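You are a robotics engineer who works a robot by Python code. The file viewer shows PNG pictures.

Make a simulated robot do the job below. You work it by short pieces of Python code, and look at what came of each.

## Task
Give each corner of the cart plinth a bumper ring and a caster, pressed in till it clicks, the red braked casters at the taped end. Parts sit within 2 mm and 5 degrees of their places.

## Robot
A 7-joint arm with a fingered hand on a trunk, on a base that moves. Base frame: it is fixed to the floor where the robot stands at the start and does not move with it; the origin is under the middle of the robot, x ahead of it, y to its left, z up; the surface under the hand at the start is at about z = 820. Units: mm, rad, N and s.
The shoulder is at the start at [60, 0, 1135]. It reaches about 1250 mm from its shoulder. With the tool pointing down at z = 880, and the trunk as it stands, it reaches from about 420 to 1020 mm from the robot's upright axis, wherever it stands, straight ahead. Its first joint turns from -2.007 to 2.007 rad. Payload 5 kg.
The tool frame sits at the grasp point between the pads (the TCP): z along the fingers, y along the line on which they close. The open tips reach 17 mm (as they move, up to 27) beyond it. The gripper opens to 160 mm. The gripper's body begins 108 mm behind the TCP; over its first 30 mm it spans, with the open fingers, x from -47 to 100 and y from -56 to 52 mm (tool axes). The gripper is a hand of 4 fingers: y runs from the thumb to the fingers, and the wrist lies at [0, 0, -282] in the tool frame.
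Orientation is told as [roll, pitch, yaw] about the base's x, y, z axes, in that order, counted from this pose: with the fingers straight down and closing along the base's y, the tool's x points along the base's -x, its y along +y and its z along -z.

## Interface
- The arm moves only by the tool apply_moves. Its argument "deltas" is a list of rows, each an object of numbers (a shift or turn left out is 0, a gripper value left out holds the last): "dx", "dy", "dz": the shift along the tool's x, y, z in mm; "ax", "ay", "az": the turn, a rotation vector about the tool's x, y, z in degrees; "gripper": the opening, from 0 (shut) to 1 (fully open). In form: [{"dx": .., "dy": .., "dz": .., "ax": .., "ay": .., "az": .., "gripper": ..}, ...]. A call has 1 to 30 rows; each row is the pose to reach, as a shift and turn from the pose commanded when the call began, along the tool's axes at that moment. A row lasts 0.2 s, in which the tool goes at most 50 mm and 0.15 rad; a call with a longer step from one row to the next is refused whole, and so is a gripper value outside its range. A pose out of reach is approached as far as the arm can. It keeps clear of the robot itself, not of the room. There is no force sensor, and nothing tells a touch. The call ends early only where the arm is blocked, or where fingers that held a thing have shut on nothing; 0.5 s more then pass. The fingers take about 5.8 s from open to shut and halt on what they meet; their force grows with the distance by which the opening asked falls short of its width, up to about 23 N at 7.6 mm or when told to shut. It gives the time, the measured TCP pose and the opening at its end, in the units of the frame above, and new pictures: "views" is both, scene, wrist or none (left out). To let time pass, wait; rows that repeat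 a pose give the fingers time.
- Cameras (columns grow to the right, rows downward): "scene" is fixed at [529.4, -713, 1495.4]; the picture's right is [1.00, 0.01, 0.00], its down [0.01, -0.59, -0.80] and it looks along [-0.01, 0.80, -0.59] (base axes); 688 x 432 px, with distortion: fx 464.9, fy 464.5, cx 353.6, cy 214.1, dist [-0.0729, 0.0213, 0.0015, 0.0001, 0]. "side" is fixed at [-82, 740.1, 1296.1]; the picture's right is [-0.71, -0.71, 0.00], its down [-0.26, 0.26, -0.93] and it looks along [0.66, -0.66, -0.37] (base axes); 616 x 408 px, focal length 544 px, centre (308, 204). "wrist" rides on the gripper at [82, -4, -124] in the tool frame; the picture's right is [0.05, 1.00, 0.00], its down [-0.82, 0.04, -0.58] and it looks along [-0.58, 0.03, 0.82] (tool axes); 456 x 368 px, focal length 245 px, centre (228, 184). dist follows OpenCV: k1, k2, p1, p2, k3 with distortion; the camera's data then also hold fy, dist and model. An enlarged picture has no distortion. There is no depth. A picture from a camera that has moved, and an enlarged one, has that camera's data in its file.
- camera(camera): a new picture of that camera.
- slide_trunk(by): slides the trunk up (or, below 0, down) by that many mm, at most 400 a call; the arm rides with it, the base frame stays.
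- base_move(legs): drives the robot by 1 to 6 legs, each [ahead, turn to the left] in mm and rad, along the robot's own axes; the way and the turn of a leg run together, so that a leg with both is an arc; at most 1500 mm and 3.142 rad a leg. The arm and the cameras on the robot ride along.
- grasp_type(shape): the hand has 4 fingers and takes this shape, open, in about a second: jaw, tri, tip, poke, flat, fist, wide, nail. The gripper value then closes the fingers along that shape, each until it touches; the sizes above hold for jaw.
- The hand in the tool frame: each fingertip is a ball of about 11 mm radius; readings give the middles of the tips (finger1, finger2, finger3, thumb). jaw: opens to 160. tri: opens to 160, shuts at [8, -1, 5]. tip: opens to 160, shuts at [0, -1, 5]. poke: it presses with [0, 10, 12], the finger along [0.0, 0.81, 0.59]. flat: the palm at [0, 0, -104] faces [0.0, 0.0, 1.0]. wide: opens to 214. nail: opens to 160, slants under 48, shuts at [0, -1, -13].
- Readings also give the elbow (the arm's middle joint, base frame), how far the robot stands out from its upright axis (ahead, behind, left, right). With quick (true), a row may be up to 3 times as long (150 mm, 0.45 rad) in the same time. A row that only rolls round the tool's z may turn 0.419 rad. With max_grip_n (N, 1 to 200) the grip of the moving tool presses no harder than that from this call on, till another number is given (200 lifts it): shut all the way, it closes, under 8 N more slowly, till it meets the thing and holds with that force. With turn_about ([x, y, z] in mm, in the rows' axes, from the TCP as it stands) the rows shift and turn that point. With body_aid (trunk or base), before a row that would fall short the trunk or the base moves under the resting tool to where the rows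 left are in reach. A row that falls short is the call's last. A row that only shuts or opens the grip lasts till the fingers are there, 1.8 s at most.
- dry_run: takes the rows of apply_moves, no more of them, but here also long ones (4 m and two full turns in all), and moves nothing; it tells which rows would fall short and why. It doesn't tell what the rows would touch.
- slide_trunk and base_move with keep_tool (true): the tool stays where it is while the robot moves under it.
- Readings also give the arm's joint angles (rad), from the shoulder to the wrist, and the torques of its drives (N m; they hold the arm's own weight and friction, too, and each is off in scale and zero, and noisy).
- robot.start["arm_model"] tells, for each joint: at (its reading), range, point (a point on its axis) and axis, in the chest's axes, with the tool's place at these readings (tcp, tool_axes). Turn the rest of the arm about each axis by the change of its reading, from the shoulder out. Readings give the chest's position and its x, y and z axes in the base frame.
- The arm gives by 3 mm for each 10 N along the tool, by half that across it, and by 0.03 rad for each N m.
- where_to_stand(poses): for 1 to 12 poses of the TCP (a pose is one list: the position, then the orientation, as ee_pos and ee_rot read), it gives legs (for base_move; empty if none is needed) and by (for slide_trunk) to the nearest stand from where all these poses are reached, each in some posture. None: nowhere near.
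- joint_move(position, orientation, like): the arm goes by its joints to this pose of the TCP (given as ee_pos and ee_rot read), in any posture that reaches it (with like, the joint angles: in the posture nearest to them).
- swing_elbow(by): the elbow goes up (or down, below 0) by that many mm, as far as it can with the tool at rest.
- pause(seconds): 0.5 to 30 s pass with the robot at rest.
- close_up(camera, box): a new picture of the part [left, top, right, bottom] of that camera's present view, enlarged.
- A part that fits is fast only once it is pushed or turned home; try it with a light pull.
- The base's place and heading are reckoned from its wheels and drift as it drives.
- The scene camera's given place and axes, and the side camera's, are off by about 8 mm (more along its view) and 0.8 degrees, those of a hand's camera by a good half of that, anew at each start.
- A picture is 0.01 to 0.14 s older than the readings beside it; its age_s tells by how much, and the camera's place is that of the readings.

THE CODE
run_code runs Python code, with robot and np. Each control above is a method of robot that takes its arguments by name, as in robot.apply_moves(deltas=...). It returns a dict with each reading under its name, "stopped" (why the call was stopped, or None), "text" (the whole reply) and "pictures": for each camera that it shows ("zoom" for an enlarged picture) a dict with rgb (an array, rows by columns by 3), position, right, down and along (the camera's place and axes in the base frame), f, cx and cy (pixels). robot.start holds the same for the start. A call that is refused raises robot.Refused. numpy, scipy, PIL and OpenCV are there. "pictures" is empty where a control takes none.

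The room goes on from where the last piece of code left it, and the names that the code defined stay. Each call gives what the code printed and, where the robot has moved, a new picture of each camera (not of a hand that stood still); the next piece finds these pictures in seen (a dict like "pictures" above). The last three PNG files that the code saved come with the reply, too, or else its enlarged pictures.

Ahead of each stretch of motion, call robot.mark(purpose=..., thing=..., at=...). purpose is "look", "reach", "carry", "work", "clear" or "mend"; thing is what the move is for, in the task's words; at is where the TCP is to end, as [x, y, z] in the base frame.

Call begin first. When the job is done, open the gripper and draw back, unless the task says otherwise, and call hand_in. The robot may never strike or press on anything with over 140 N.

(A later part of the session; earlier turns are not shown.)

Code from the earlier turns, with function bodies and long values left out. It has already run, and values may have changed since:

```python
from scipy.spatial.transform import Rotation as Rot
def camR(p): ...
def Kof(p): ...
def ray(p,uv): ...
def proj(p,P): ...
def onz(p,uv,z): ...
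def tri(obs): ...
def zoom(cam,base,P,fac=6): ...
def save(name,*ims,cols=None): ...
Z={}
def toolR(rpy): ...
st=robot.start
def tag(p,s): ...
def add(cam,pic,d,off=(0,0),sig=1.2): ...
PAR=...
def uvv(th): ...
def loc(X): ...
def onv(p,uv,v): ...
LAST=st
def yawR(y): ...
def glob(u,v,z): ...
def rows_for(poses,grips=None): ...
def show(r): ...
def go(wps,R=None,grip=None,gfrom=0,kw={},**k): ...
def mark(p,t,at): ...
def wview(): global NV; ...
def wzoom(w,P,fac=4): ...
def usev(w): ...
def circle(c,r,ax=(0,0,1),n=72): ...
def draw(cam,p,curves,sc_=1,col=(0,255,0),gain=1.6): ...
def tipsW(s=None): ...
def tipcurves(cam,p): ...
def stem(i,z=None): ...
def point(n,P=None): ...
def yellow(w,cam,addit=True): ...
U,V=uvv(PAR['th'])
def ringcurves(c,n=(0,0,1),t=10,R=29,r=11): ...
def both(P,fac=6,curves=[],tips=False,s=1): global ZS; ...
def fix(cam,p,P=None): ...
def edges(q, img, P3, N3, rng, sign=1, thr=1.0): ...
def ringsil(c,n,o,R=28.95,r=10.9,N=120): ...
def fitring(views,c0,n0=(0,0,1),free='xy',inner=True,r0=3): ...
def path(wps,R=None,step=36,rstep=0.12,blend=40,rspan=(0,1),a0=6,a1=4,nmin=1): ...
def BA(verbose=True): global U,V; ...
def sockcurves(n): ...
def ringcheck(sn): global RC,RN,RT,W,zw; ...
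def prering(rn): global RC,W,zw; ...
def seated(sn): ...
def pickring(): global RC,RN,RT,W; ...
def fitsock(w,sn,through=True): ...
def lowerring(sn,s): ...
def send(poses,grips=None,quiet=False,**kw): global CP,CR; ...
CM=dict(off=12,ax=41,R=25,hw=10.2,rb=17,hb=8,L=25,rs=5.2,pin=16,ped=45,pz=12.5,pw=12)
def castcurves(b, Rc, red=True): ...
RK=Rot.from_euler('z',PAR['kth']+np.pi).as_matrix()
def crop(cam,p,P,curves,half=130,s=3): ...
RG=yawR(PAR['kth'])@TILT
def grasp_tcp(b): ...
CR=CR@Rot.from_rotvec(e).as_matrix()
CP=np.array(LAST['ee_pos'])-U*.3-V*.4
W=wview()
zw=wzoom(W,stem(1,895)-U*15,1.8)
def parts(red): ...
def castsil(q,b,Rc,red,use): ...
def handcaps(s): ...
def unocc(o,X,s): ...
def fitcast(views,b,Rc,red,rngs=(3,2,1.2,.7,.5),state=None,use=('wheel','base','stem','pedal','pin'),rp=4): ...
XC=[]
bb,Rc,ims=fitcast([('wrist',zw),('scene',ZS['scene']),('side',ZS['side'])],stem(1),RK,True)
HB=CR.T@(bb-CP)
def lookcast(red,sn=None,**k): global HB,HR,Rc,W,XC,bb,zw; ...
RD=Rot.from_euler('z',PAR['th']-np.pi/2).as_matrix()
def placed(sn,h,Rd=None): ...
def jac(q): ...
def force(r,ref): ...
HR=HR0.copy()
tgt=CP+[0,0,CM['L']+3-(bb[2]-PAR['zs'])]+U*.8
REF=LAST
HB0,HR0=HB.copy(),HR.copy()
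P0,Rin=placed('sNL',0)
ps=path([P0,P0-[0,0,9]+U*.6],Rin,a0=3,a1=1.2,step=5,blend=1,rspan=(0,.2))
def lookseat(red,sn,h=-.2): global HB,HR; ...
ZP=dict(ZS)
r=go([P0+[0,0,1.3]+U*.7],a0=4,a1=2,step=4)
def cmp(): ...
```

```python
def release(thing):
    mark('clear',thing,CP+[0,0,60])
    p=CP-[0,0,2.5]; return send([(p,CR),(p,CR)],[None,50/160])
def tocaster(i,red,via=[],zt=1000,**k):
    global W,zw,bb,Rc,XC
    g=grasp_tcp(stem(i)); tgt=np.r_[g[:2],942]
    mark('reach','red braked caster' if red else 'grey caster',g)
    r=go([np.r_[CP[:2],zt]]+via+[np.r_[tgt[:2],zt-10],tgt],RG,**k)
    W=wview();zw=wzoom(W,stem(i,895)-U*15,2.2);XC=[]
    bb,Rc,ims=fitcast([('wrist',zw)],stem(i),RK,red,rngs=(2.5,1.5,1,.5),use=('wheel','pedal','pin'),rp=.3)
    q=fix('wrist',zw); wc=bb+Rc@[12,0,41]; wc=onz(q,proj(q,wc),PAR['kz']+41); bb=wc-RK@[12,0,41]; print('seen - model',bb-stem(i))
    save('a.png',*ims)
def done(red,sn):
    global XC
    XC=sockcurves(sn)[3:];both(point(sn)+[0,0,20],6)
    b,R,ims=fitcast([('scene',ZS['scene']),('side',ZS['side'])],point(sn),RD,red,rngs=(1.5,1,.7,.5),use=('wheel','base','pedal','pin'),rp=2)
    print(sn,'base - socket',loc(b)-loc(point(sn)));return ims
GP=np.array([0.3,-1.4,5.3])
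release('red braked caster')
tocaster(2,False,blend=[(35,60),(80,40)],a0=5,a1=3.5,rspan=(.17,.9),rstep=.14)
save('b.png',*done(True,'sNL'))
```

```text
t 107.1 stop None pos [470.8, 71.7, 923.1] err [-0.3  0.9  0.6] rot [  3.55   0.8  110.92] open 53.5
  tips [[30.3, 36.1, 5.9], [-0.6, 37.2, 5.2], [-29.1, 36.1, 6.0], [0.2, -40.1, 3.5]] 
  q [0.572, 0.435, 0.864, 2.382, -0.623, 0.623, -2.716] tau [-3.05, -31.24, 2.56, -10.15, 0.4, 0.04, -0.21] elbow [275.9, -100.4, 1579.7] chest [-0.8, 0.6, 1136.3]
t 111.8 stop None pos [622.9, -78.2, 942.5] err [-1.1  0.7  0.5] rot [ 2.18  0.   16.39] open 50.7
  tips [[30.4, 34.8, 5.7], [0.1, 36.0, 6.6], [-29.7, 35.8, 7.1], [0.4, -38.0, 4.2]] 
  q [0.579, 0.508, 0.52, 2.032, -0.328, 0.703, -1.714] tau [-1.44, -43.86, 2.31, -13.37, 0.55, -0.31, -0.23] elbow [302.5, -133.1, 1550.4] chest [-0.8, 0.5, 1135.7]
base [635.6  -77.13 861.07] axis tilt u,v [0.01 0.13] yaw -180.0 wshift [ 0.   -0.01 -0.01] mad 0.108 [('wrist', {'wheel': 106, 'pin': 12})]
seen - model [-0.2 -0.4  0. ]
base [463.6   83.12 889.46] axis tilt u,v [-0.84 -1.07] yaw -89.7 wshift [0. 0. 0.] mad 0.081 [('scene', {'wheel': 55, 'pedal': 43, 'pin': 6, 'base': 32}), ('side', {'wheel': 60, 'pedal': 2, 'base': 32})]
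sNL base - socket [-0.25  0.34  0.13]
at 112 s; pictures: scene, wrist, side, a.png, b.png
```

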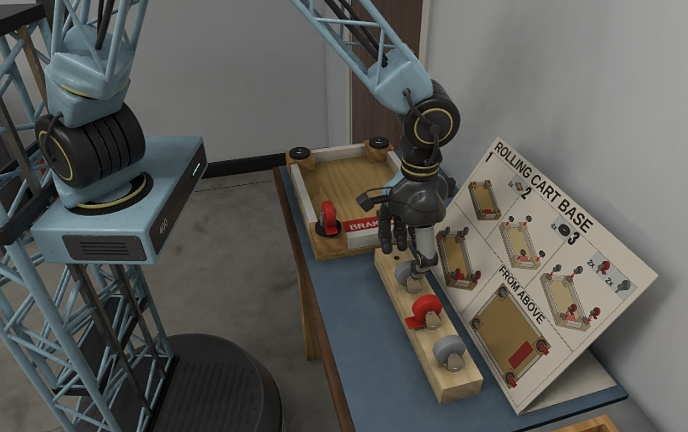

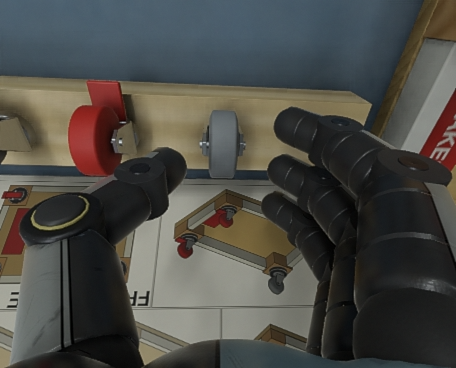

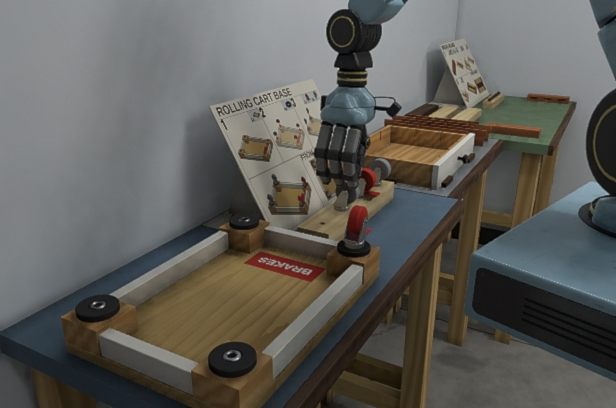

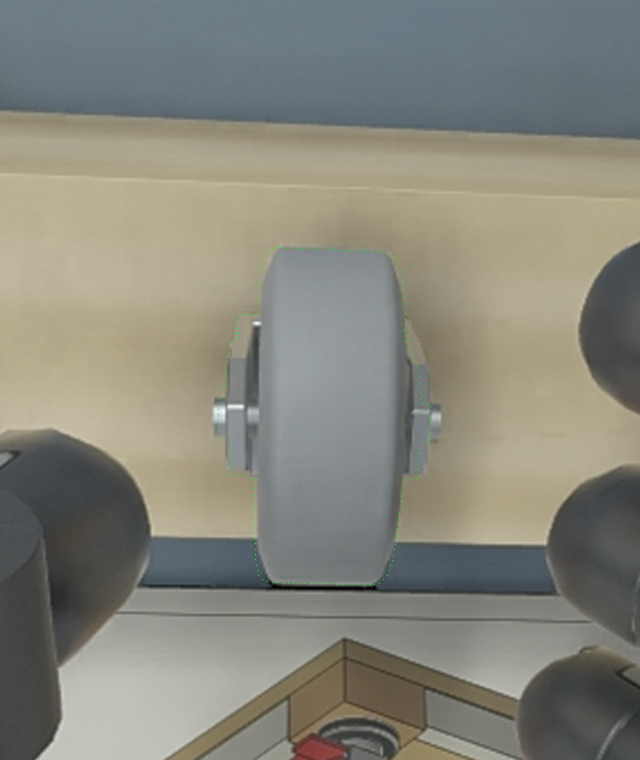

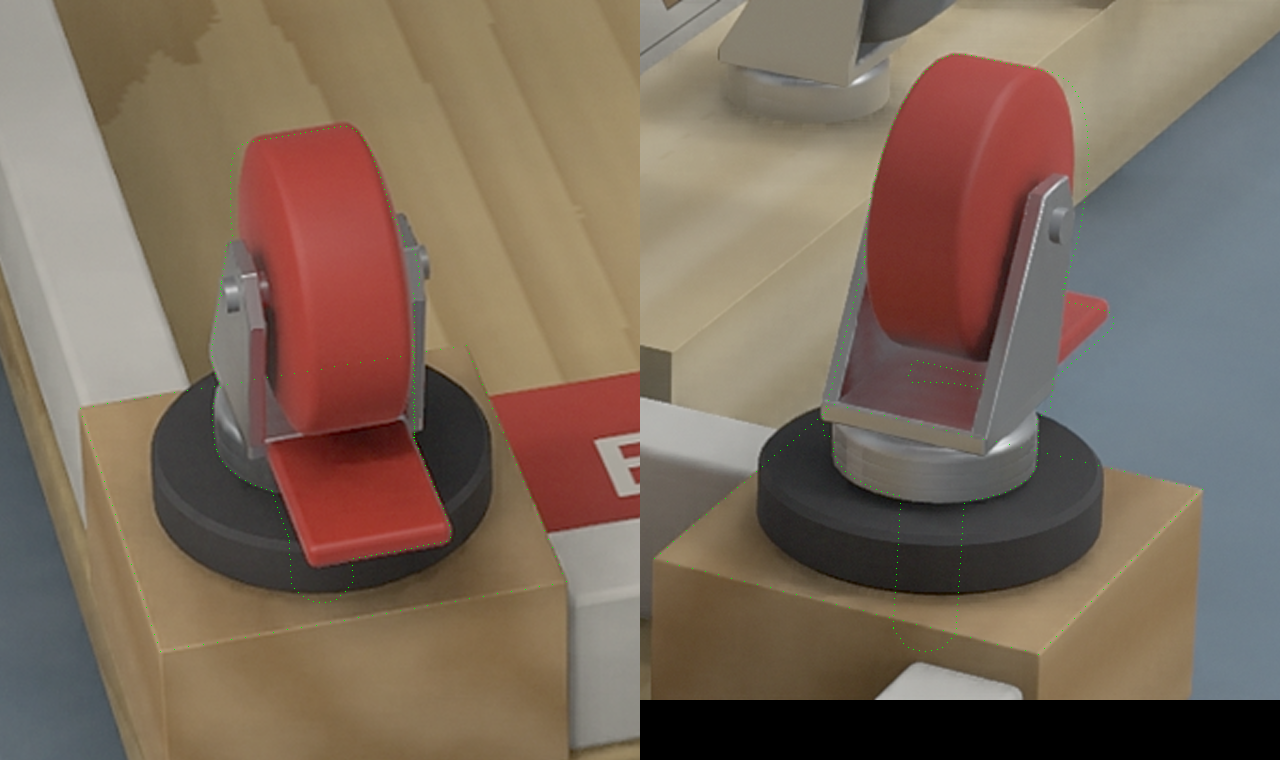

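```python
import io,contextlib
ZN=dict(ZS);XC=[]
def parts(red):
    m=CM;c=np.array([m['off'],0,m['ax']]);f=m.get('f',2.2);hw=m['hwr'] if red else m['hw'];pw=m['pw']
    wheel=np.vstack([circle(c+[0,s*(hw-f+f*np.sin(a)),0],m['R']-.05-f+f*np.cos(a),(0,1,0),60) for s in(1,-1) for a in np.linspace(0,np.pi/2,4)])
    P={'wheel':wheel,'base':np.vstack([circle([0,0,h],r,n=48) for h,r in[(0,m['rb']-.8),(.8,m['rb']),(6,m['rb']),(7,m['rb']-1)]]),
       'stem':np.vstack([circle([0,0,h],r,n=24) for h,r in[(0,m['rs']),(-m['L']+m['ch'],m['rs']),(-m['L'],m['rs']-m['cr'])]]),
       'pin':np.vstack([circle(c+[0,s*(hw+6),0],3,(0,1,0),16) for s in(1,-1)])}
    for s in(1,-1): P['fork%d'%s]=np.array([[x,s*y,z] for y in(hw+1.8,hw+4.5) for x,z in[(-15,8),(15,8),(-15,10),(19.5,40),(15.5,48),(6,48)]])
    P['web']=np.array([[x,y,z] for x in(-15,15) for y in(-hw-4.5,hw+4.5) for z in(8,10.5)])
    if red: P['pedal']=np.array([[x,(pw+y)*s,z] for s in(1,-1) for x,y,z in[(16,0,13),(16,0,10.5),(44.8,0,12.3),(44.8,0,10.3),(45.8,-1,12.3),(45.8,-1,10.3),(44.8,-1,13.2),(44.8,-1,9.4),(16,-1,9.4)]])
    return P
CM.update(hwr=9,pw=12,f=1.8)
for hw in [9,9.5,10]:
    CM['hwr']=CM['hw']=hw;print(hw)
    b,R,i1=fitcast([('scene',ZN['scene']),('side',ZN['side'])],point('sNL'),RD,True,rngs=(1.5,1,.7,.5),use=('wheel','base','pedal','pin'),rp=2)
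    b,R,i2=fitcast([('wrist',zw),('scene',Z['scene','c2']),('side',Z['side','c2'])],stem(2),RK,False,rngs=(1.5,1,.7,.5),use=('wheel','base','pin'),rp=2,state=st)
    if hw==9: save('a.png',*i1);save('b.png',*i2)
```

```text
9
base [463.64  82.99 889.23] axis tilt u,v [-0.08 -0.17] yaw -88.9 wshift [0. 0. 0.] mad 0.078 [('scene', {'wheel': 61, 'pedal': 39, 'pin': 2, 'base': 32}), ('side', {'wheel': 79, 'pedal': 17, 'base': 39})]
base [635.55 -77.11 861.41] axis tilt u,v [0.41 0.26] yaw 180.0 wshift [-0.7   0.21  0.33] mad 0.079 [('wrist', {'wheel': 102, 'pin': 14, 'base': 18}), ('scene', {'wheel': 128, 'base': 35}), ('side', {'wheel': 127, 'base': 15})]
9.5
base [463.87  82.83 889.25] axis tilt u,v [-0.63 -0.55] yaw -89.1 wshift [0. 0. 0.] mad 0.075 [('scene', {'wheel': 54, 'pedal': 39, 'pin': 3, 'base': 28}), ('side', {'wheel': 59, 'pedal': 13, 'base': 37})]
base [635.56 -76.83 861.13] axis tilt u,v [ 0.55 -0.09] yaw -179.6 wshift [-0.7  -0.13  0.38] mad 0.078 [('wrist', {'wheel': 107, 'pin': 13, 'base': 14}), ('scene', {'wheel': 114, 'base': 37}), ('side', {'wheel': 125, 'base': 14})]
10
base [463.81  82.92 889.35] axis tilt u,v [-1.21 -0.62] yaw -88.9 wshift [0. 0. 0.] mad 0.064 [('scene', {'wheel': 37, 'pedal': 40, 'pin': 2, 'base': 26}), ('side', {'wheel': 57, 'pedal': 13, 'base': 36})]
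base [635.61 -76.66 860.83] axis tilt u,v [ 0.7  -0.34] yaw -179.4 wshift [-0.65 -0.01  0.06] mad 0.085 [('wrist', {'wheel': 98, 'pin': 15, 'base': 12}), ('scene', {'wheel': 106, 'base': 34}), ('side', {'wheel': 120, 'base': 14})]
at 112 s; pictures: a.png, b.png
```

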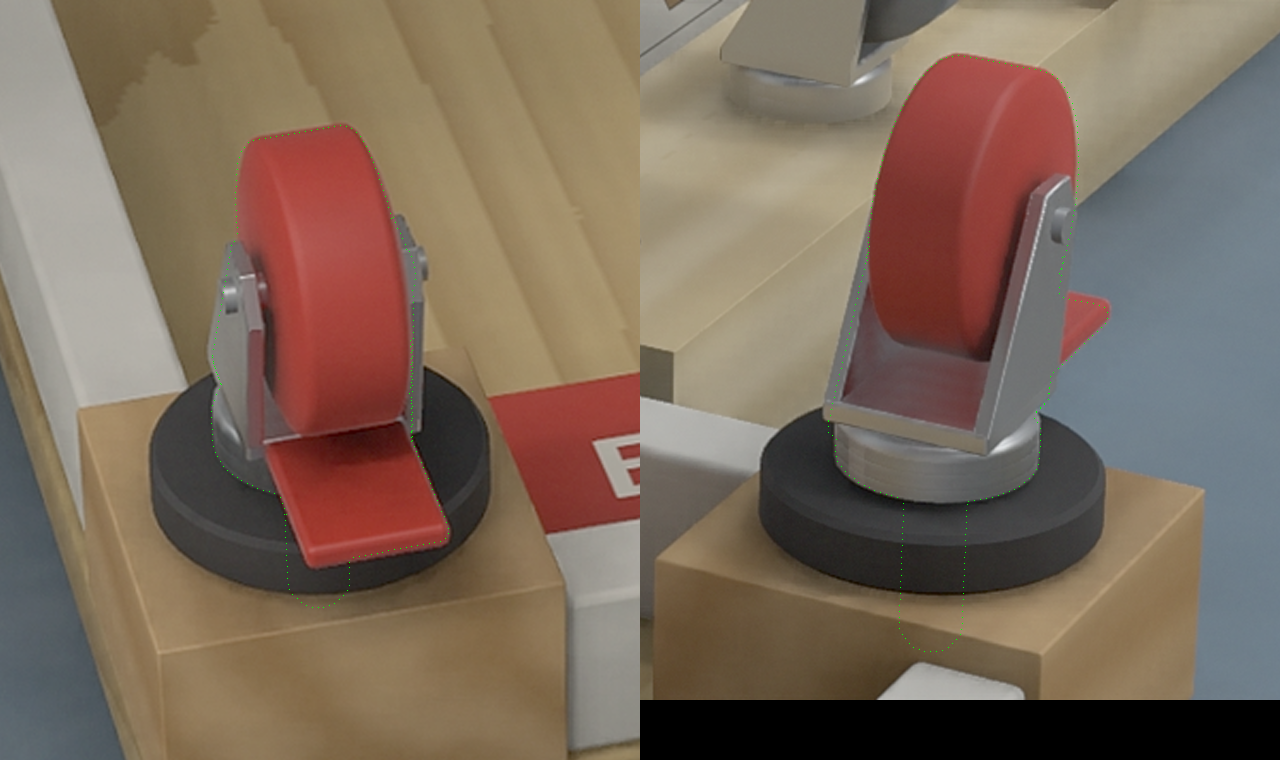

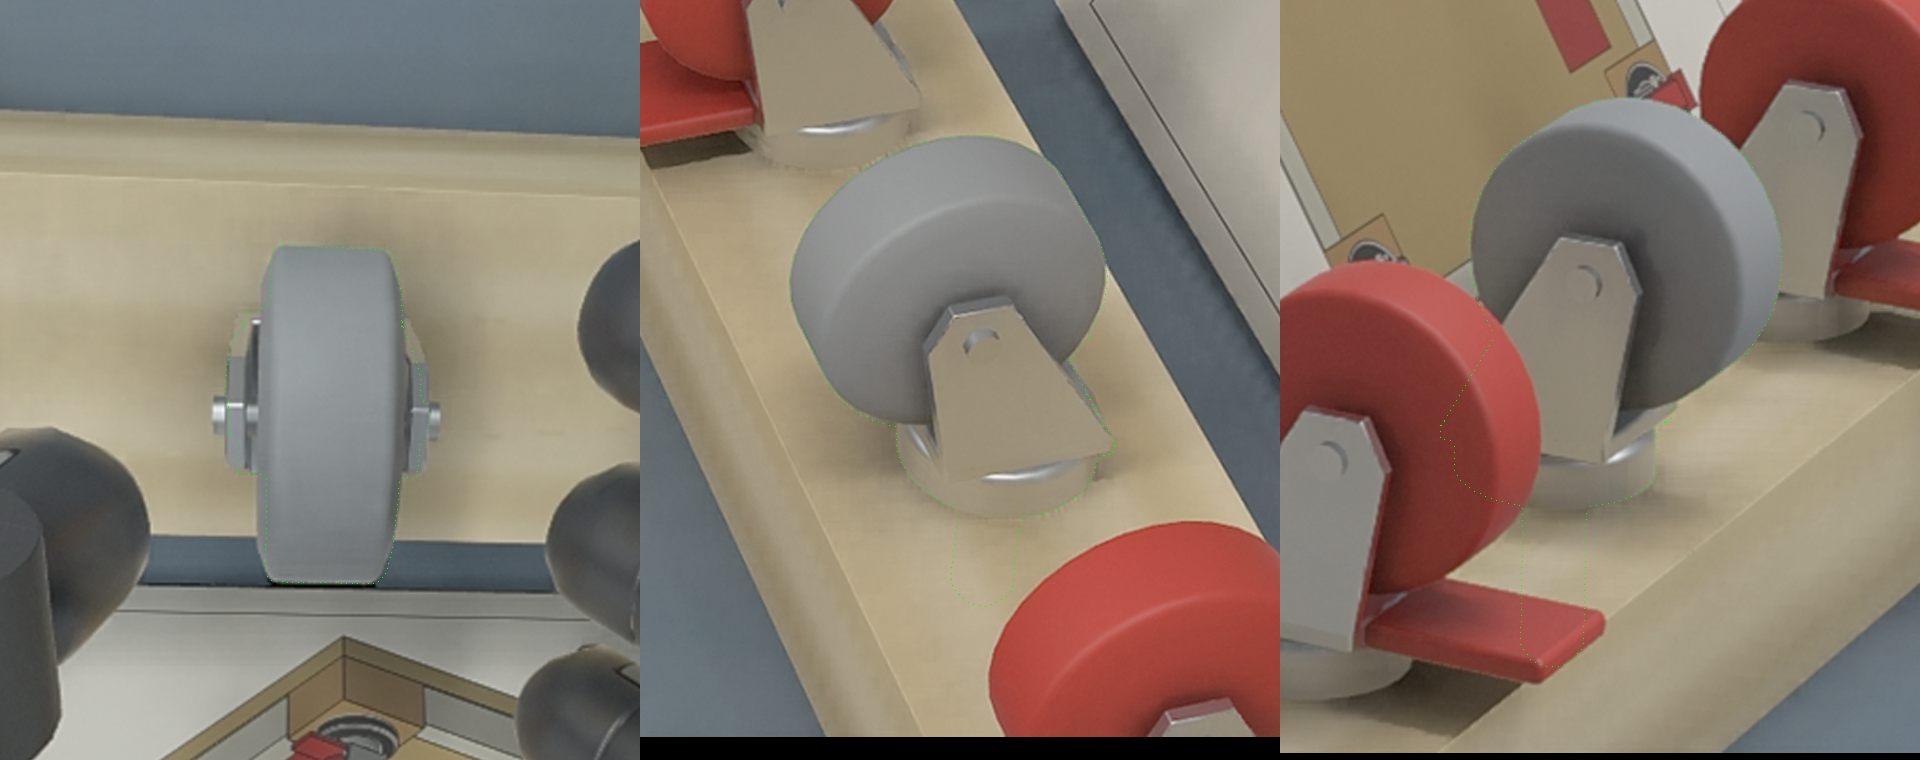

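```python
CM.update(hwr=8.9,hw=9.5)
def path(wps,R=None,step=36,rstep=0.12,blend=40,rspan=(0,1),a0=6,a1=4,nmin=1):
    pts=[CP]+[np.array(w,float) for w in wps]; R=CR if R is None else R
    dense=[pts[0]]
    for i in range(1,len(pts)-1):
        a,b,c=pts[i-1:i+2]; la,lc=np.linalg.norm(b-a),np.linalg.norm(c-b)
        bl=blend[i-1] if isinstance(blend,list) else blend
        b0,b1=bl if isinstance(bl,tuple) else (bl,bl)
        p0=b+(a-b)/la*min(b0,la*(.5 if i>1 else .999));p1=b+(c-b)/lc*min(b1,lc*(.5 if i<len(pts)-2 else .999))
        dense+=[(1-t)**2*p0+2*t*(1-t)*b+t*t*p1 for t in np.linspace(0,1,20)]
    dense.append(pts[-1]);dense=np.array(dense)
    s=np.r_[0,np.cumsum(np.linalg.norm(np.diff(dense,axis=0),axis=1))];L=s[-1]
    rv=Rot.from_matrix(CR.T@R).as_rotvec(); ang=np.linalg.norm(rv)
    if ang>.02: step=min(step,rstep/ang*L*(rspan[1]-rspan[0]))
    for n in range(nmin,60):
        k=np.arange(n)+.5; w=np.minimum(step,np.minimum(k*a0+4*np.maximum(0,k-6),(n-k)*a1))
        if w.sum()>=L: break
    assert n<=30,n
    f=np.cumsum(w)/w.sum(); g=np.clip((f-rspan[0])/(rspan[1]-rspan[0]),0,1)
    return [(np.array([np.interp(x*L,s,dense[:,j]) for j in range(3)]),CR@Rot.from_rotvec(rv*y).as_matrix()) for x,y in zip(f,g)]
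def gripcaster(i,red):
    global W,zw,bb,Rc,HB,HR,XC
    g=grasp_tcp(bb)-(W['tp']-CP)*[1,1,.5]
    mark('reach','red braked caster' if red else 'grey caster',g)
    ps=path([g],RG,a0=4,a1=2.5,step=10); ps+=[ps[-1]]*2
    r=send(ps,[None]*(len(ps)-1)+[0],max_grip_n=200)
    HB=CR.T@(stem(i)-CP);HR=CR.T@RK
    lookcast(red,None,rngs=(2.5,1.5,1,.7,.5),use=('wheel','base','pedal','pin'));print(stem(i))
gripcaster(2,False)
```

```text
t 116.2 stop None pos [624.8, -79.5, 898.0] err [-0.   0.5  1.3] rot [ 2.18 -0.11 16.39] open 18.4
  tips [[29.4, 11.2, 6.4], [0.0, 23.1, 6.5], [-29.9, 7.6, 4.6], [0.1, -25.4, 2.0]] 
  q [0.543, 0.579, 0.475, 2.04, -0.379, 0.625, -1.676] tau [-1.67, -46.97, 2.52, -11.81, 0.41, -0.2, -0.16] elbow [333.2, -142.1, 1531.7] chest [-0.7, 0.5, 1135.7]
base [634.64 -76.03 861.48] axis tilt u,v [1.26 0.44] yaw -177.3 wshift [-0.2  -0.05  0.91] mad 0.077 [('wrist', {'wheel': 93, 'pin': 18, 'base': 8}), ('scene', {'wheel': 68, 'base': 33}), ('side', {'wheel': 2, 'base': 38})]
in measured tool [-10.34  -0.84  36.54]
[635.54 -76.75 861.61]
at 116 s; pictures: scene, wrist, side, a.png
```

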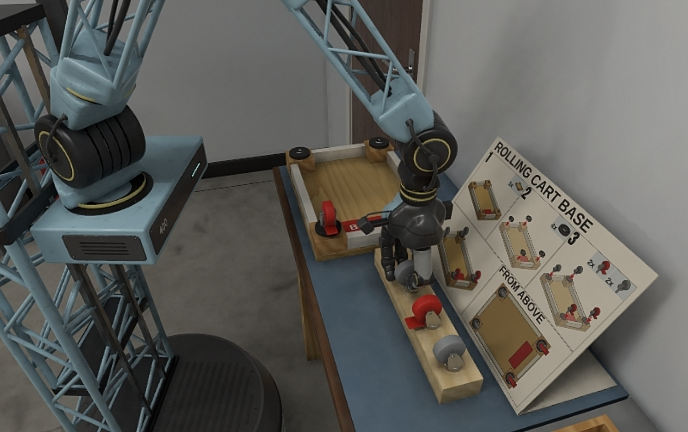

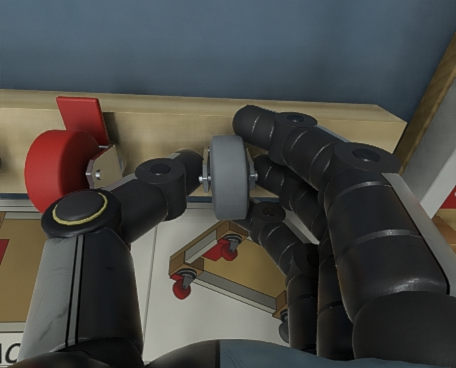

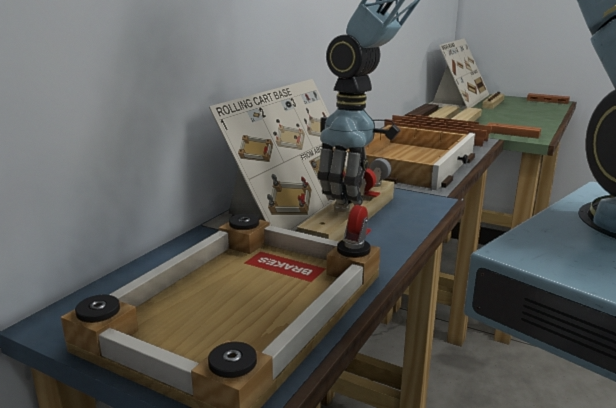

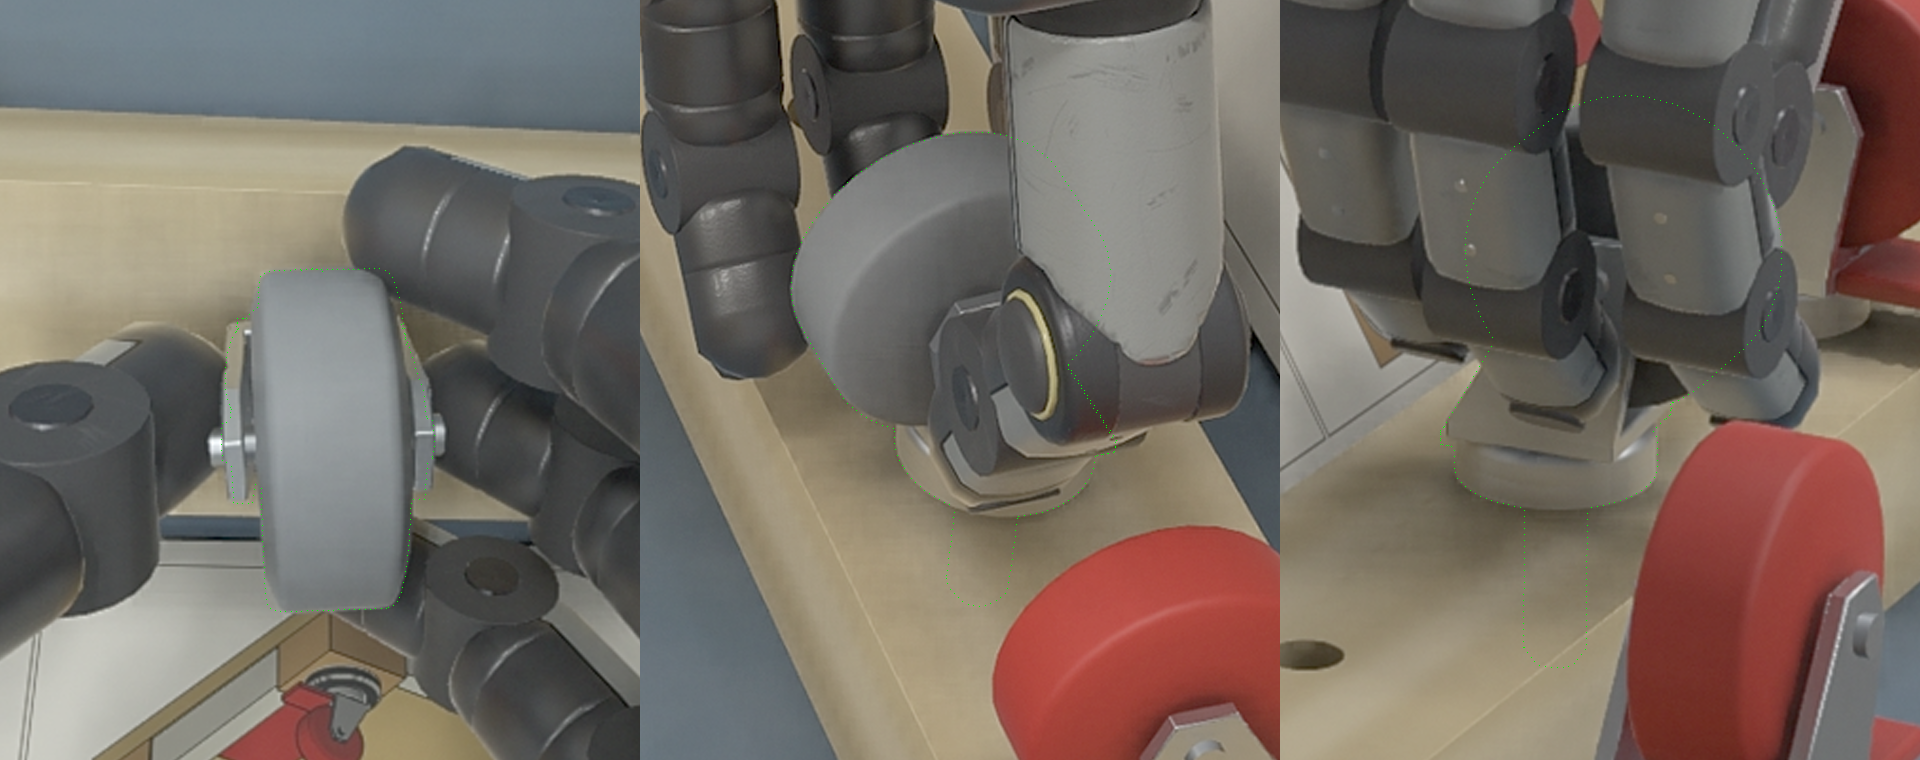

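```python
def carry(sn,red,via,blend,**k):
    global REF
    tgt,R=placed(sn,CM['L']+6)
    mark('carry','red braked caster' if red else 'grey caster',placed(sn,0)[0])
    ps=path([np.r_[CP[:2],990]]+via+[np.r_[tgt[:2],988],tgt],R,blend=blend,a0=2.2,a1=3.5,rstep=.14,step=42,**k)
    print(len(ps));r=send(ps);REF=r
    if not r['stopped']: lookcast(red,sn,rngs=(4,3,2,1.2,.7,.5))
carry('sFR',False,[glob(0,-170,992)],[(46,70),100,(100,22)],rspan=(.2,.95))
```

```text
28
t 122.2 stop None pos [587.5, 474.4, 963.3] err [-3.1  1.6 -1. ] rot [  2.52  -1.15 103.65] open 17.6
  tips [[29.4, 11.2, 6.4], [0.0, 23.1, 6.5], [-29.8, 5.8, 4.9], [0.1, -25.4, 2.0]] 
  q [-0.159, 0.82, 0.85, 1.616, -0.641, 1.04, -2.182] tau [-2.01, -56.86, 8.49, -14.24, 0.36, -0.36, -0.15] elbow [437.1, 91.4, 1455.1] chest [-0.8, 0.8, 1135.7]
base [584.66 484.1  928.55] axis tilt u,v [-0.97  0.68] yaw -88.7 wshift [ 0.4   0.25 -0.04] mad 0.097 [('wrist', {'wheel': 90, 'pin': 16, 'stem': 7, 'base': 10}), ('scene', {'wheel': 72, 'stem': 56, 'base': 36}), ('side', {'stem': 47, 'base': 36})]
tip - socket (u,v,z) [-1.15  0.81  5.24] base - socket [-1.72  1.21 39.23]
in measured tool [-9.4  -1.07 34.93]
at 122 s; pictures: scene, wrist, side, a.png
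```

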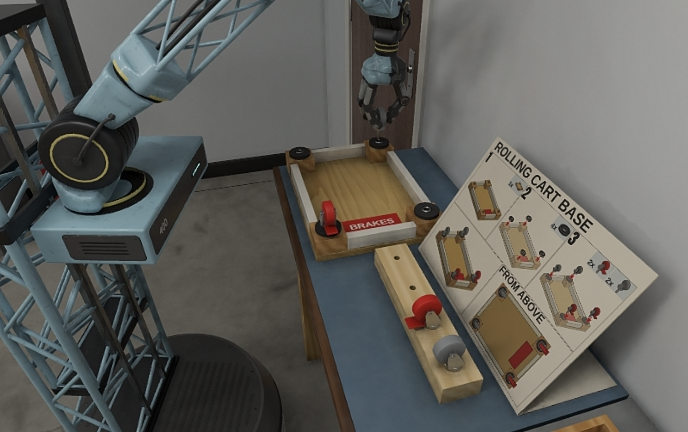

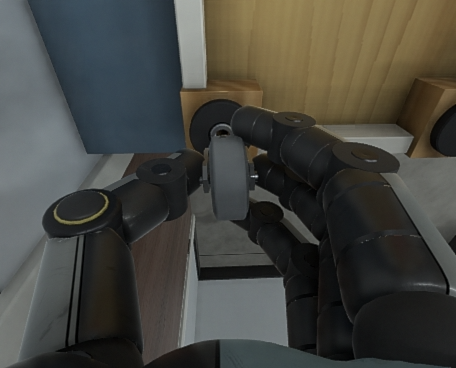

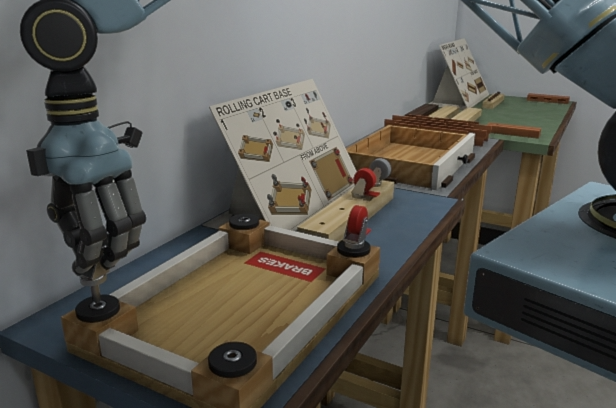

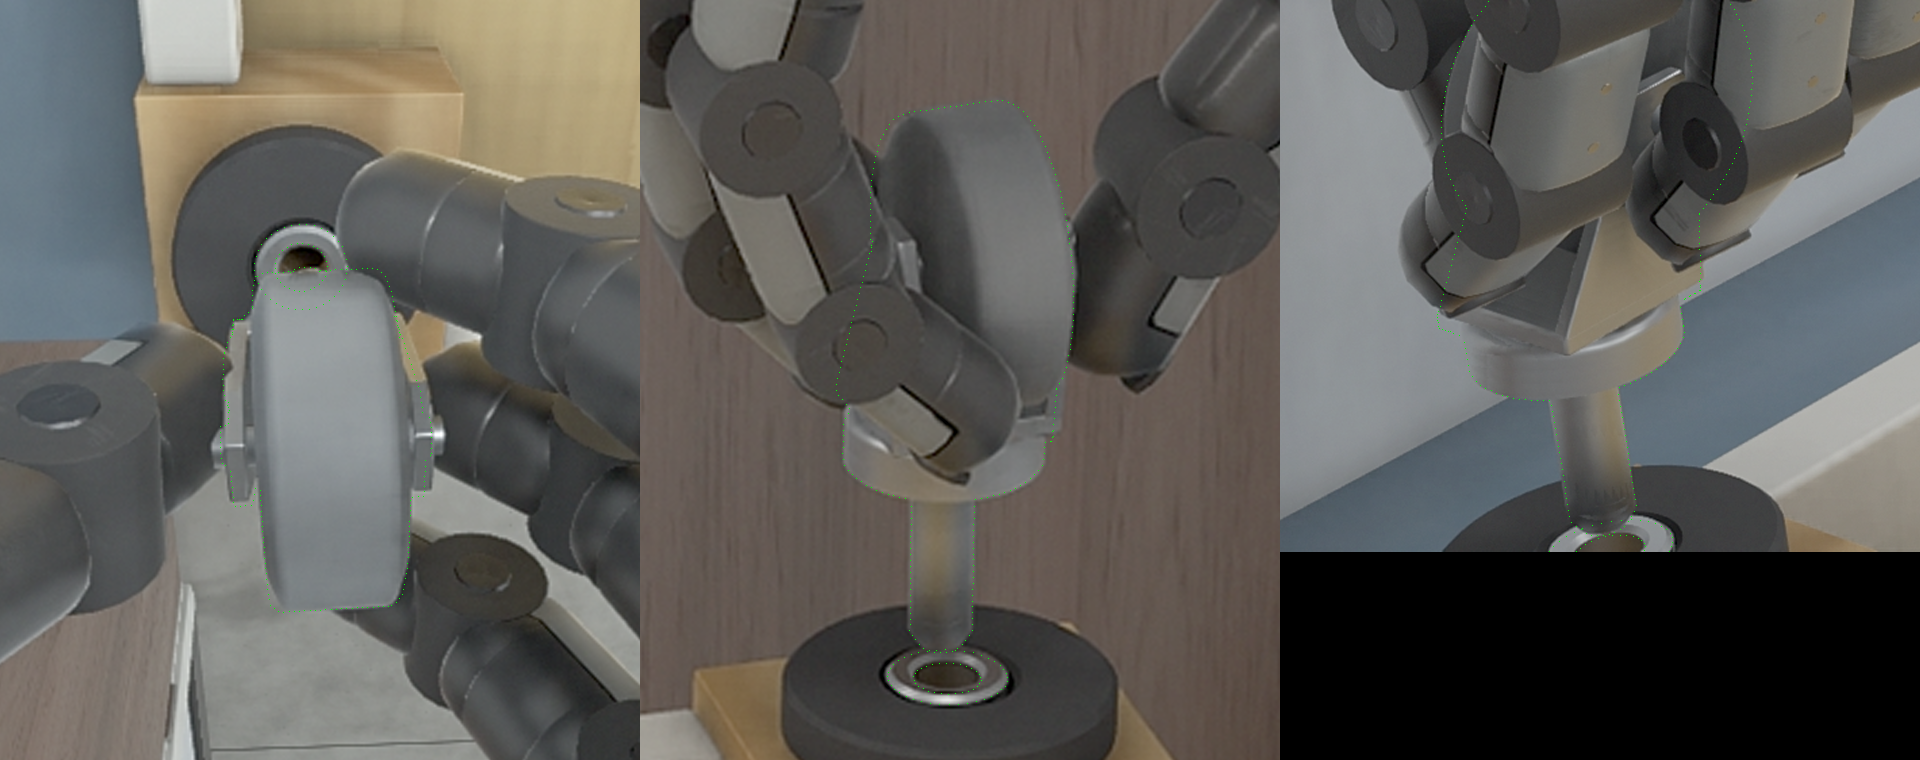

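```python
def press(sn,red):
    global P0,ZP,HB0,HR0
    HB0,HR0=HB.copy(),HR.copy()
    P0,Rin=placed(sn,0);P1=P0+[0,0,CM['L']+1.5];P2=P0-[0,0,9]+U*1.6
    mark('work','red braked caster' if red else 'grey caster',P2)
    rv=Rot.from_matrix(CR.T@Rin).as_rotvec()
    ps=[(CP+(P1-CP)*[f,f,g],CR@Rot.from_rotvec(rv*f).as_matrix()) for f,g in [(.5,.25),(1,.6),(1,1)]]
    ps+=[(P0+[0,0,h],Rin) for h in [33.5,31,27.5,23,18,13,8.5,4.5,1]]+[(P0+(P2-P0)*f,Rin) for f in [.22,.5,.75,.92,1,1]]
    r=send(ps);F=force(r,REF);lookseat(red,sn);ZP=dict(ZS);return F
def pull(sn,red,h=0.3):
    p=np.r_[CP[:2],P0[2]+h]
    mark('work','red braked caster' if red else 'grey caster',p)
    r=go([p],a0=4,a1=2,step=4);F=force(r,REF);lookseat(red,sn);cmp();return F
press('sFR',False)
```

```text
t 126.0 stop None pos [591.2, 474.0, 923.2] err [-3.3  1.9  7.3] rot [  3.55  -1.89 102.62] open 18.5
  tips [[29.9, 9.8, 5.8], [-0.5, 24.1, 5.0], [-30.5, 5.8, 6.3], [0.2, -22.5, 2.2]] 
  q [-0.168, 0.878, 0.822, 1.614, -0.656, 0.995, -2.171] tau [-3.1, -42.93, 4.15, -7.72, 0.19, -1.15, -0.23] elbow [453.7, 98.2, 1431.0] chest [-0.5, -0.7, 1133.9]
force on tool u,v,z [-0.5 -2.7 22.2]
base [586.55 483.46 889.  ] axis tilt u,v [-0.    0.58] yaw -90.3 wshift [-0.03  0.62  0.91] mad 0.094 [('wrist', {'wheel': 89, 'pin': 14, 'base': 9}), ('scene', {'wheel': 69, 'base': 36}), ('side', {'base': 43})]
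tip - socket (u,v,z) [ -0.09  -0.27 -34.32] base - socket [-0.09  0.08 -0.32]
in measured tool [-9.12  0.33 34.6 ]
at 126 s; pictures: scene, wrist, side, a.png
```

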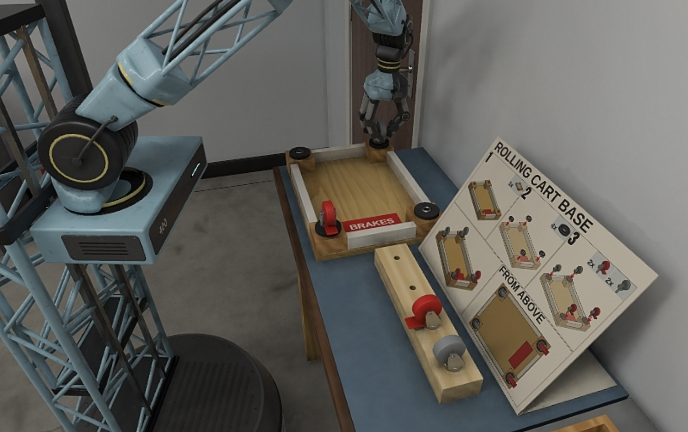

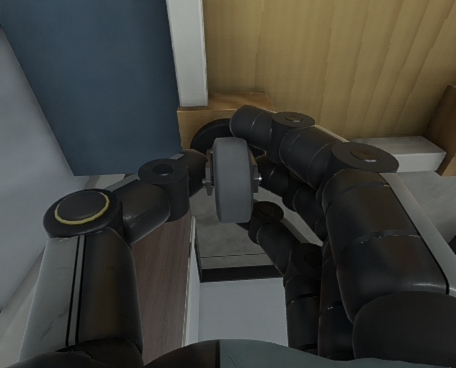

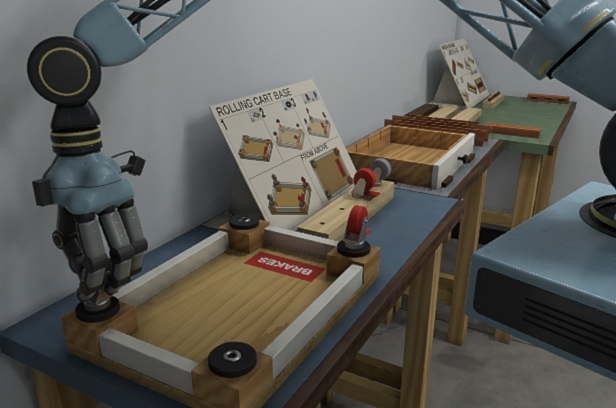

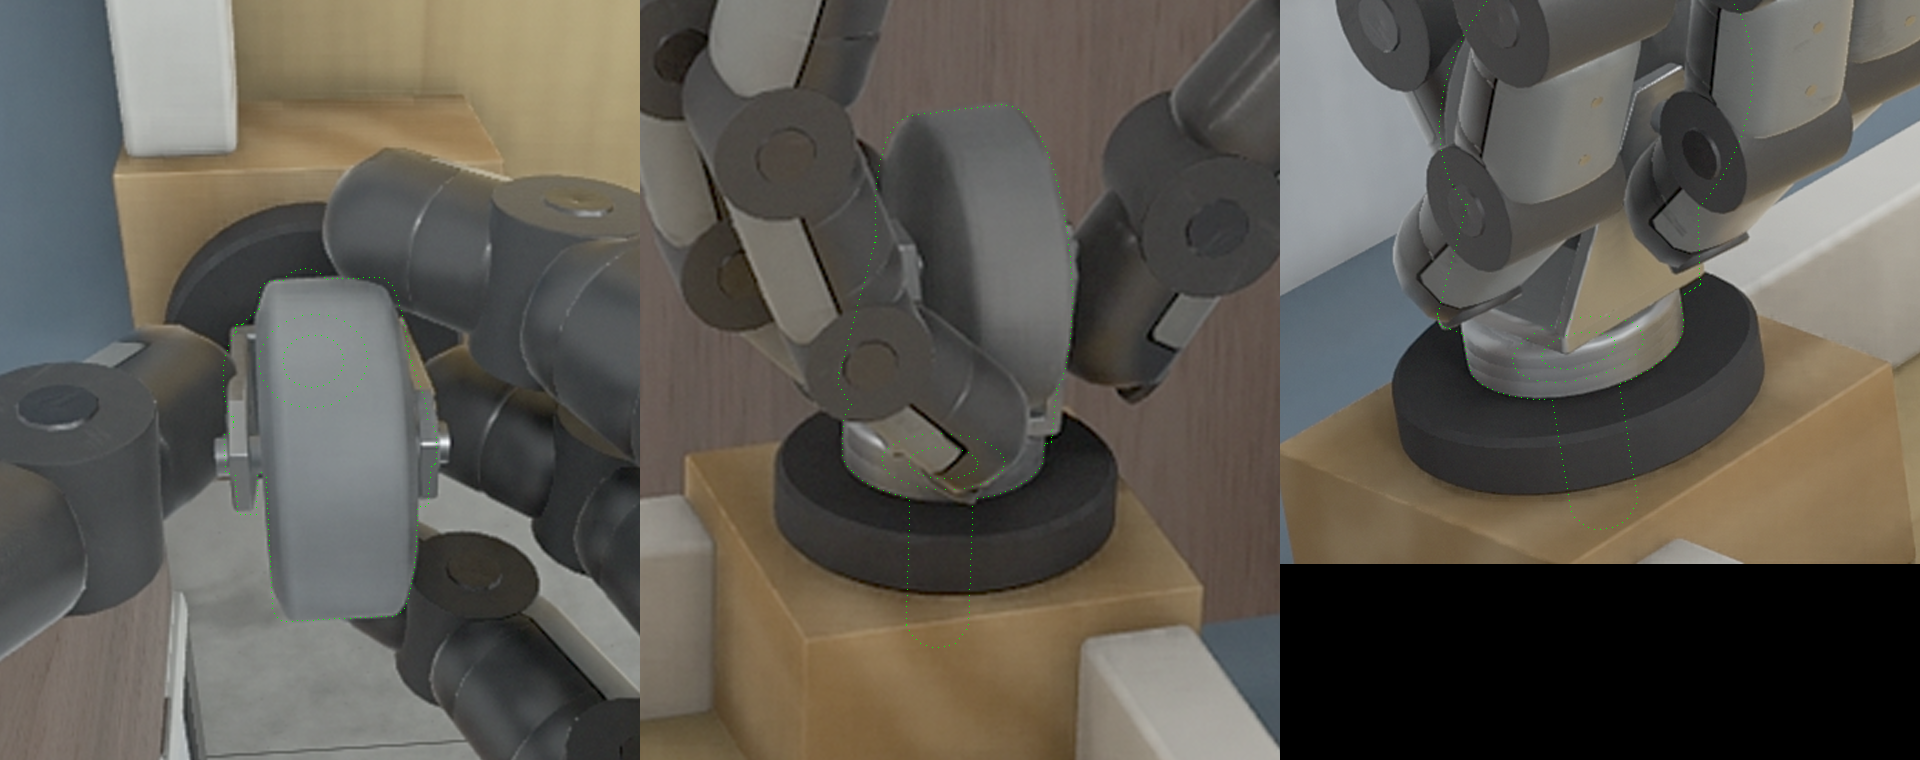

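```python
pull('sFR',False,0.7)
```

```text
t 127.0 stop None pos [591.0, 473.6, 923.2] err [-3.5  1.5 -2.4] rot [  3.72  -1.66 102.44] open 18.6
  tips [[29.9, 9.8, 5.8], [-0.5, 24.1, 5.0], [-30.5, 5.8, 6.3], [0.2, -22.5, 2.2]] 
  q [-0.168, 0.874, 0.822, 1.614, -0.654, 0.997, -2.173] tau [-2.68, -60.92, 9.92, -15.22, 0.58, -0.68, -0.16] elbow [448.7, 100.5, 1432.4] chest [0.1, -0.1, 1134.1]
force on tool u,v,z [ 0.1 -0.8 -4.5]
base [586.55 483.47 889.05] axis tilt u,v [-0.12  0.65] yaw -90.1 wshift [-0.1   0.19  0.45] mad 0.091 [('wrist', {'wheel': 89, 'pin': 14, 'base': 8}), ('scene', {'wheel': 71, 'base': 36}), ('side', {'base': 42})]
tip - socket (u,v,z) [ -0.01  -0.3  -34.27] base - socket [-0.08  0.09 -0.27]
in measured tool [-9.61 -0.02 34.51]
at 127 s; pictures: scene, wrist, side, a.png, b.png
```

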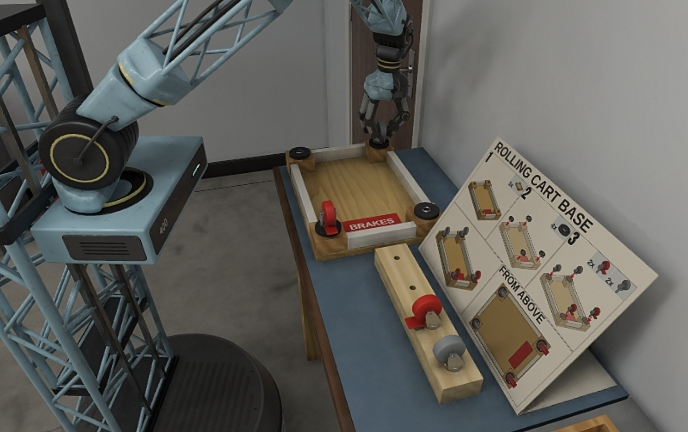

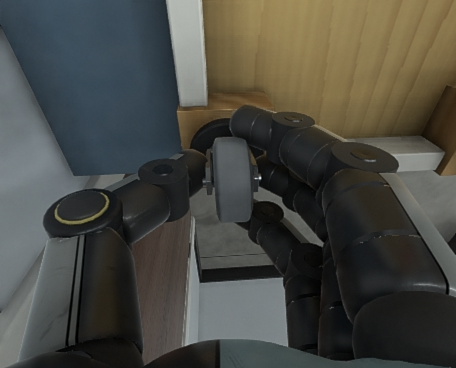

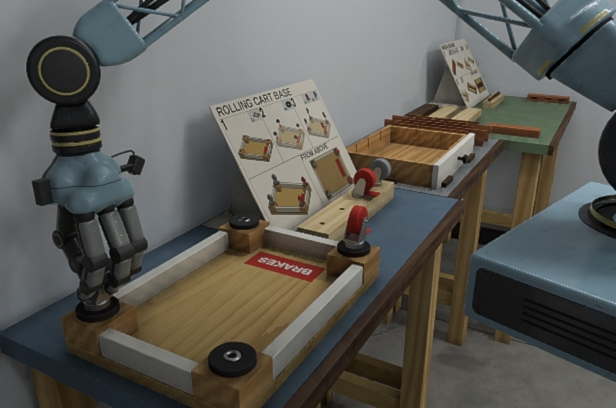

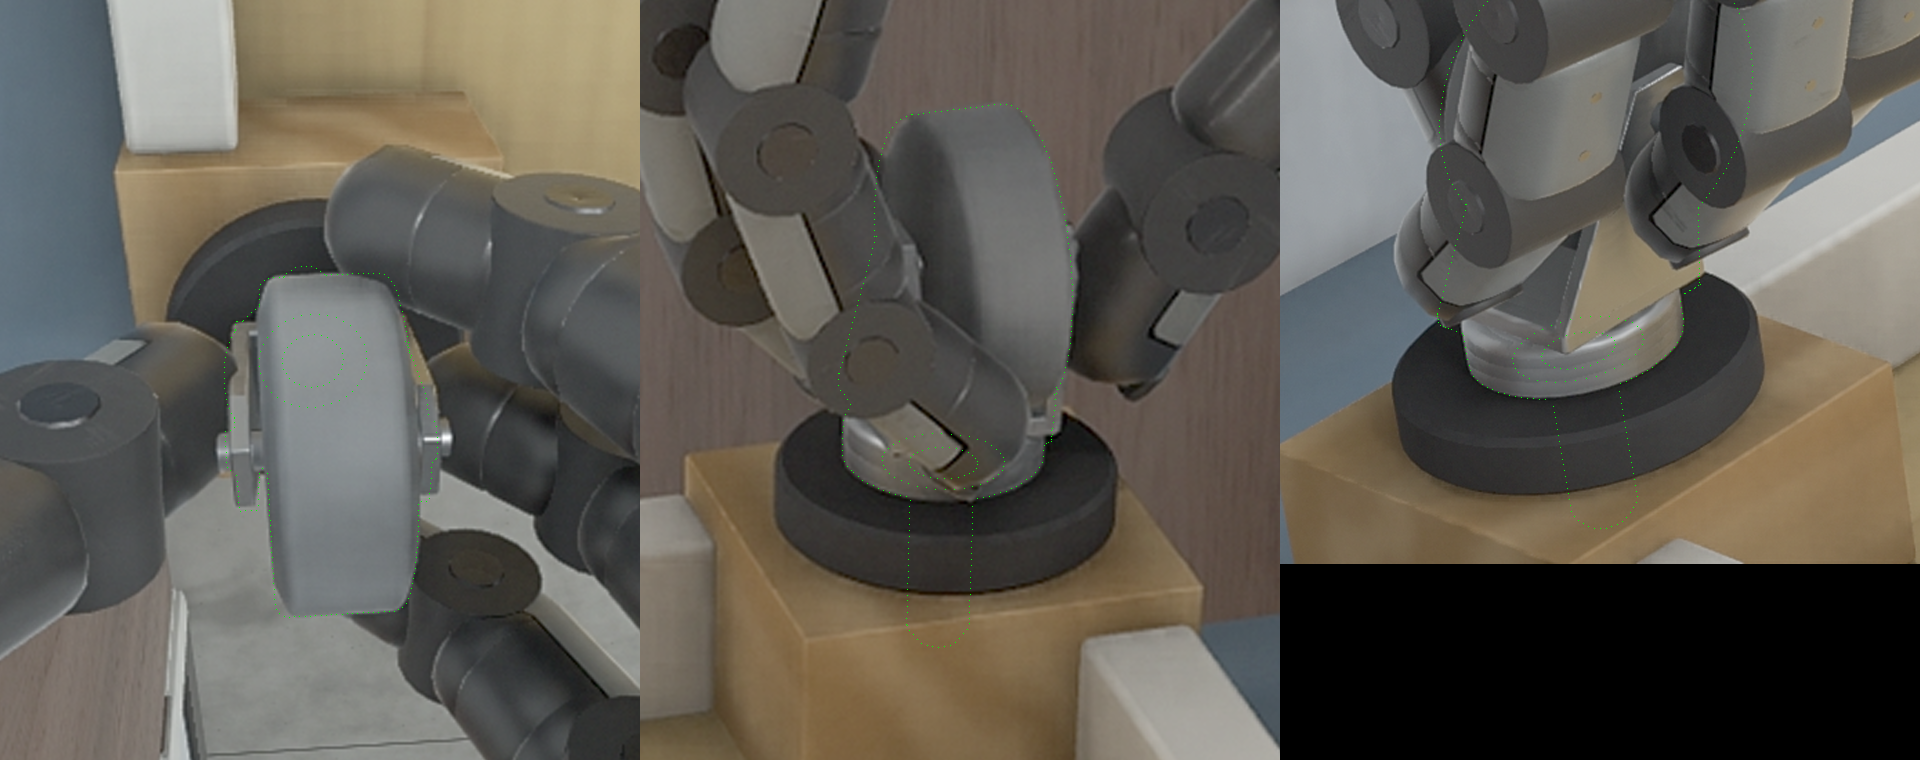

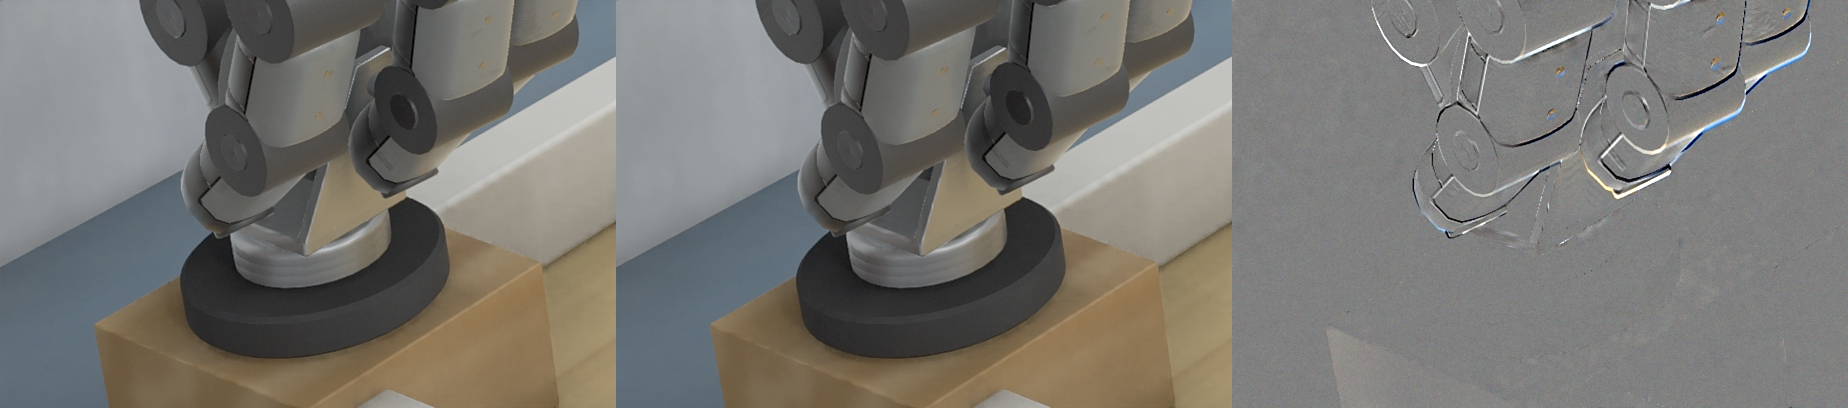

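```python
release('grey caster')
tocaster(3,True,via=[glob(0,-170,1003)],blend=[(35,60),100,(90,40)],a0=5,a1=3.5,rspan=(.1,.88),rstep=.14,step=42)
save('b.png',*done(False,'sFR'))
```

```text
t 128.9 stop None pos [591.0, 473.3, 922.8] err [-3.5  1.2 -0.3] rot [  3.78  -1.66 102.44] open 52.8
  tips [[28.9, 35.5, 5.8], [-0.2, 38.7, 7.3], [-29.3, 35.7, 7.6], [-0.2, -39.0, 4.0]] 
  q [-0.168, 0.876, 0.822, 1.613, -0.653, 0.998, -2.173] tau [-2.92, -56.4, 7.75, -13.94, 0.34, -0.13, -0.18] elbow [451.6, 99.6, 1432.0] chest [0.0, -0.1, 1134.3]
t 134.8 stop None pos [649.7, -164.4, 943.3] err [0.6 0.9 1.3] rot [ 2.18  0.23 16.27] open 50.1
  tips [[30.6, 36.0, 7.2], [0.3, 37.0, 7.2], [-29.3, 35.7, 7.6], [-0.3, -38.9, 4.2]] 
  q [0.681, 0.572, 0.503, 1.913, -0.339, 0.766, -1.848] tau [-1.22, -47.82, 2.37, -14.07, 0.36, -0.26, -0.2] elbow [306.2, -174.2, 1535.0] chest [-0.1, -0.4, 1134.3]
base [ 659.65 -163.65  864.82] axis tilt u,v [ 0.09 -0.57] yaw 179.8 wshift [-0.02 -0.02  0.08] mad 0.094 [('wrist', {'wheel': 66, 'pedal': 94, 'pin': 15})]
seen - model [ 0.61 -0.28  0.  ]
base [586.8  483.48 889.18] axis tilt u,v [-1.46  1.06] yaw -87.3 wshift [0. 0. 0.] mad 0.093 [('scene', {'wheel': 79, 'base': 39}), ('side', {'wheel': 73, 'base': 42})]
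sFR base - socket [ 0.16  0.02 -0.14]
at 135 s; pictures: scene, wrist, side, a.png, b.png
```

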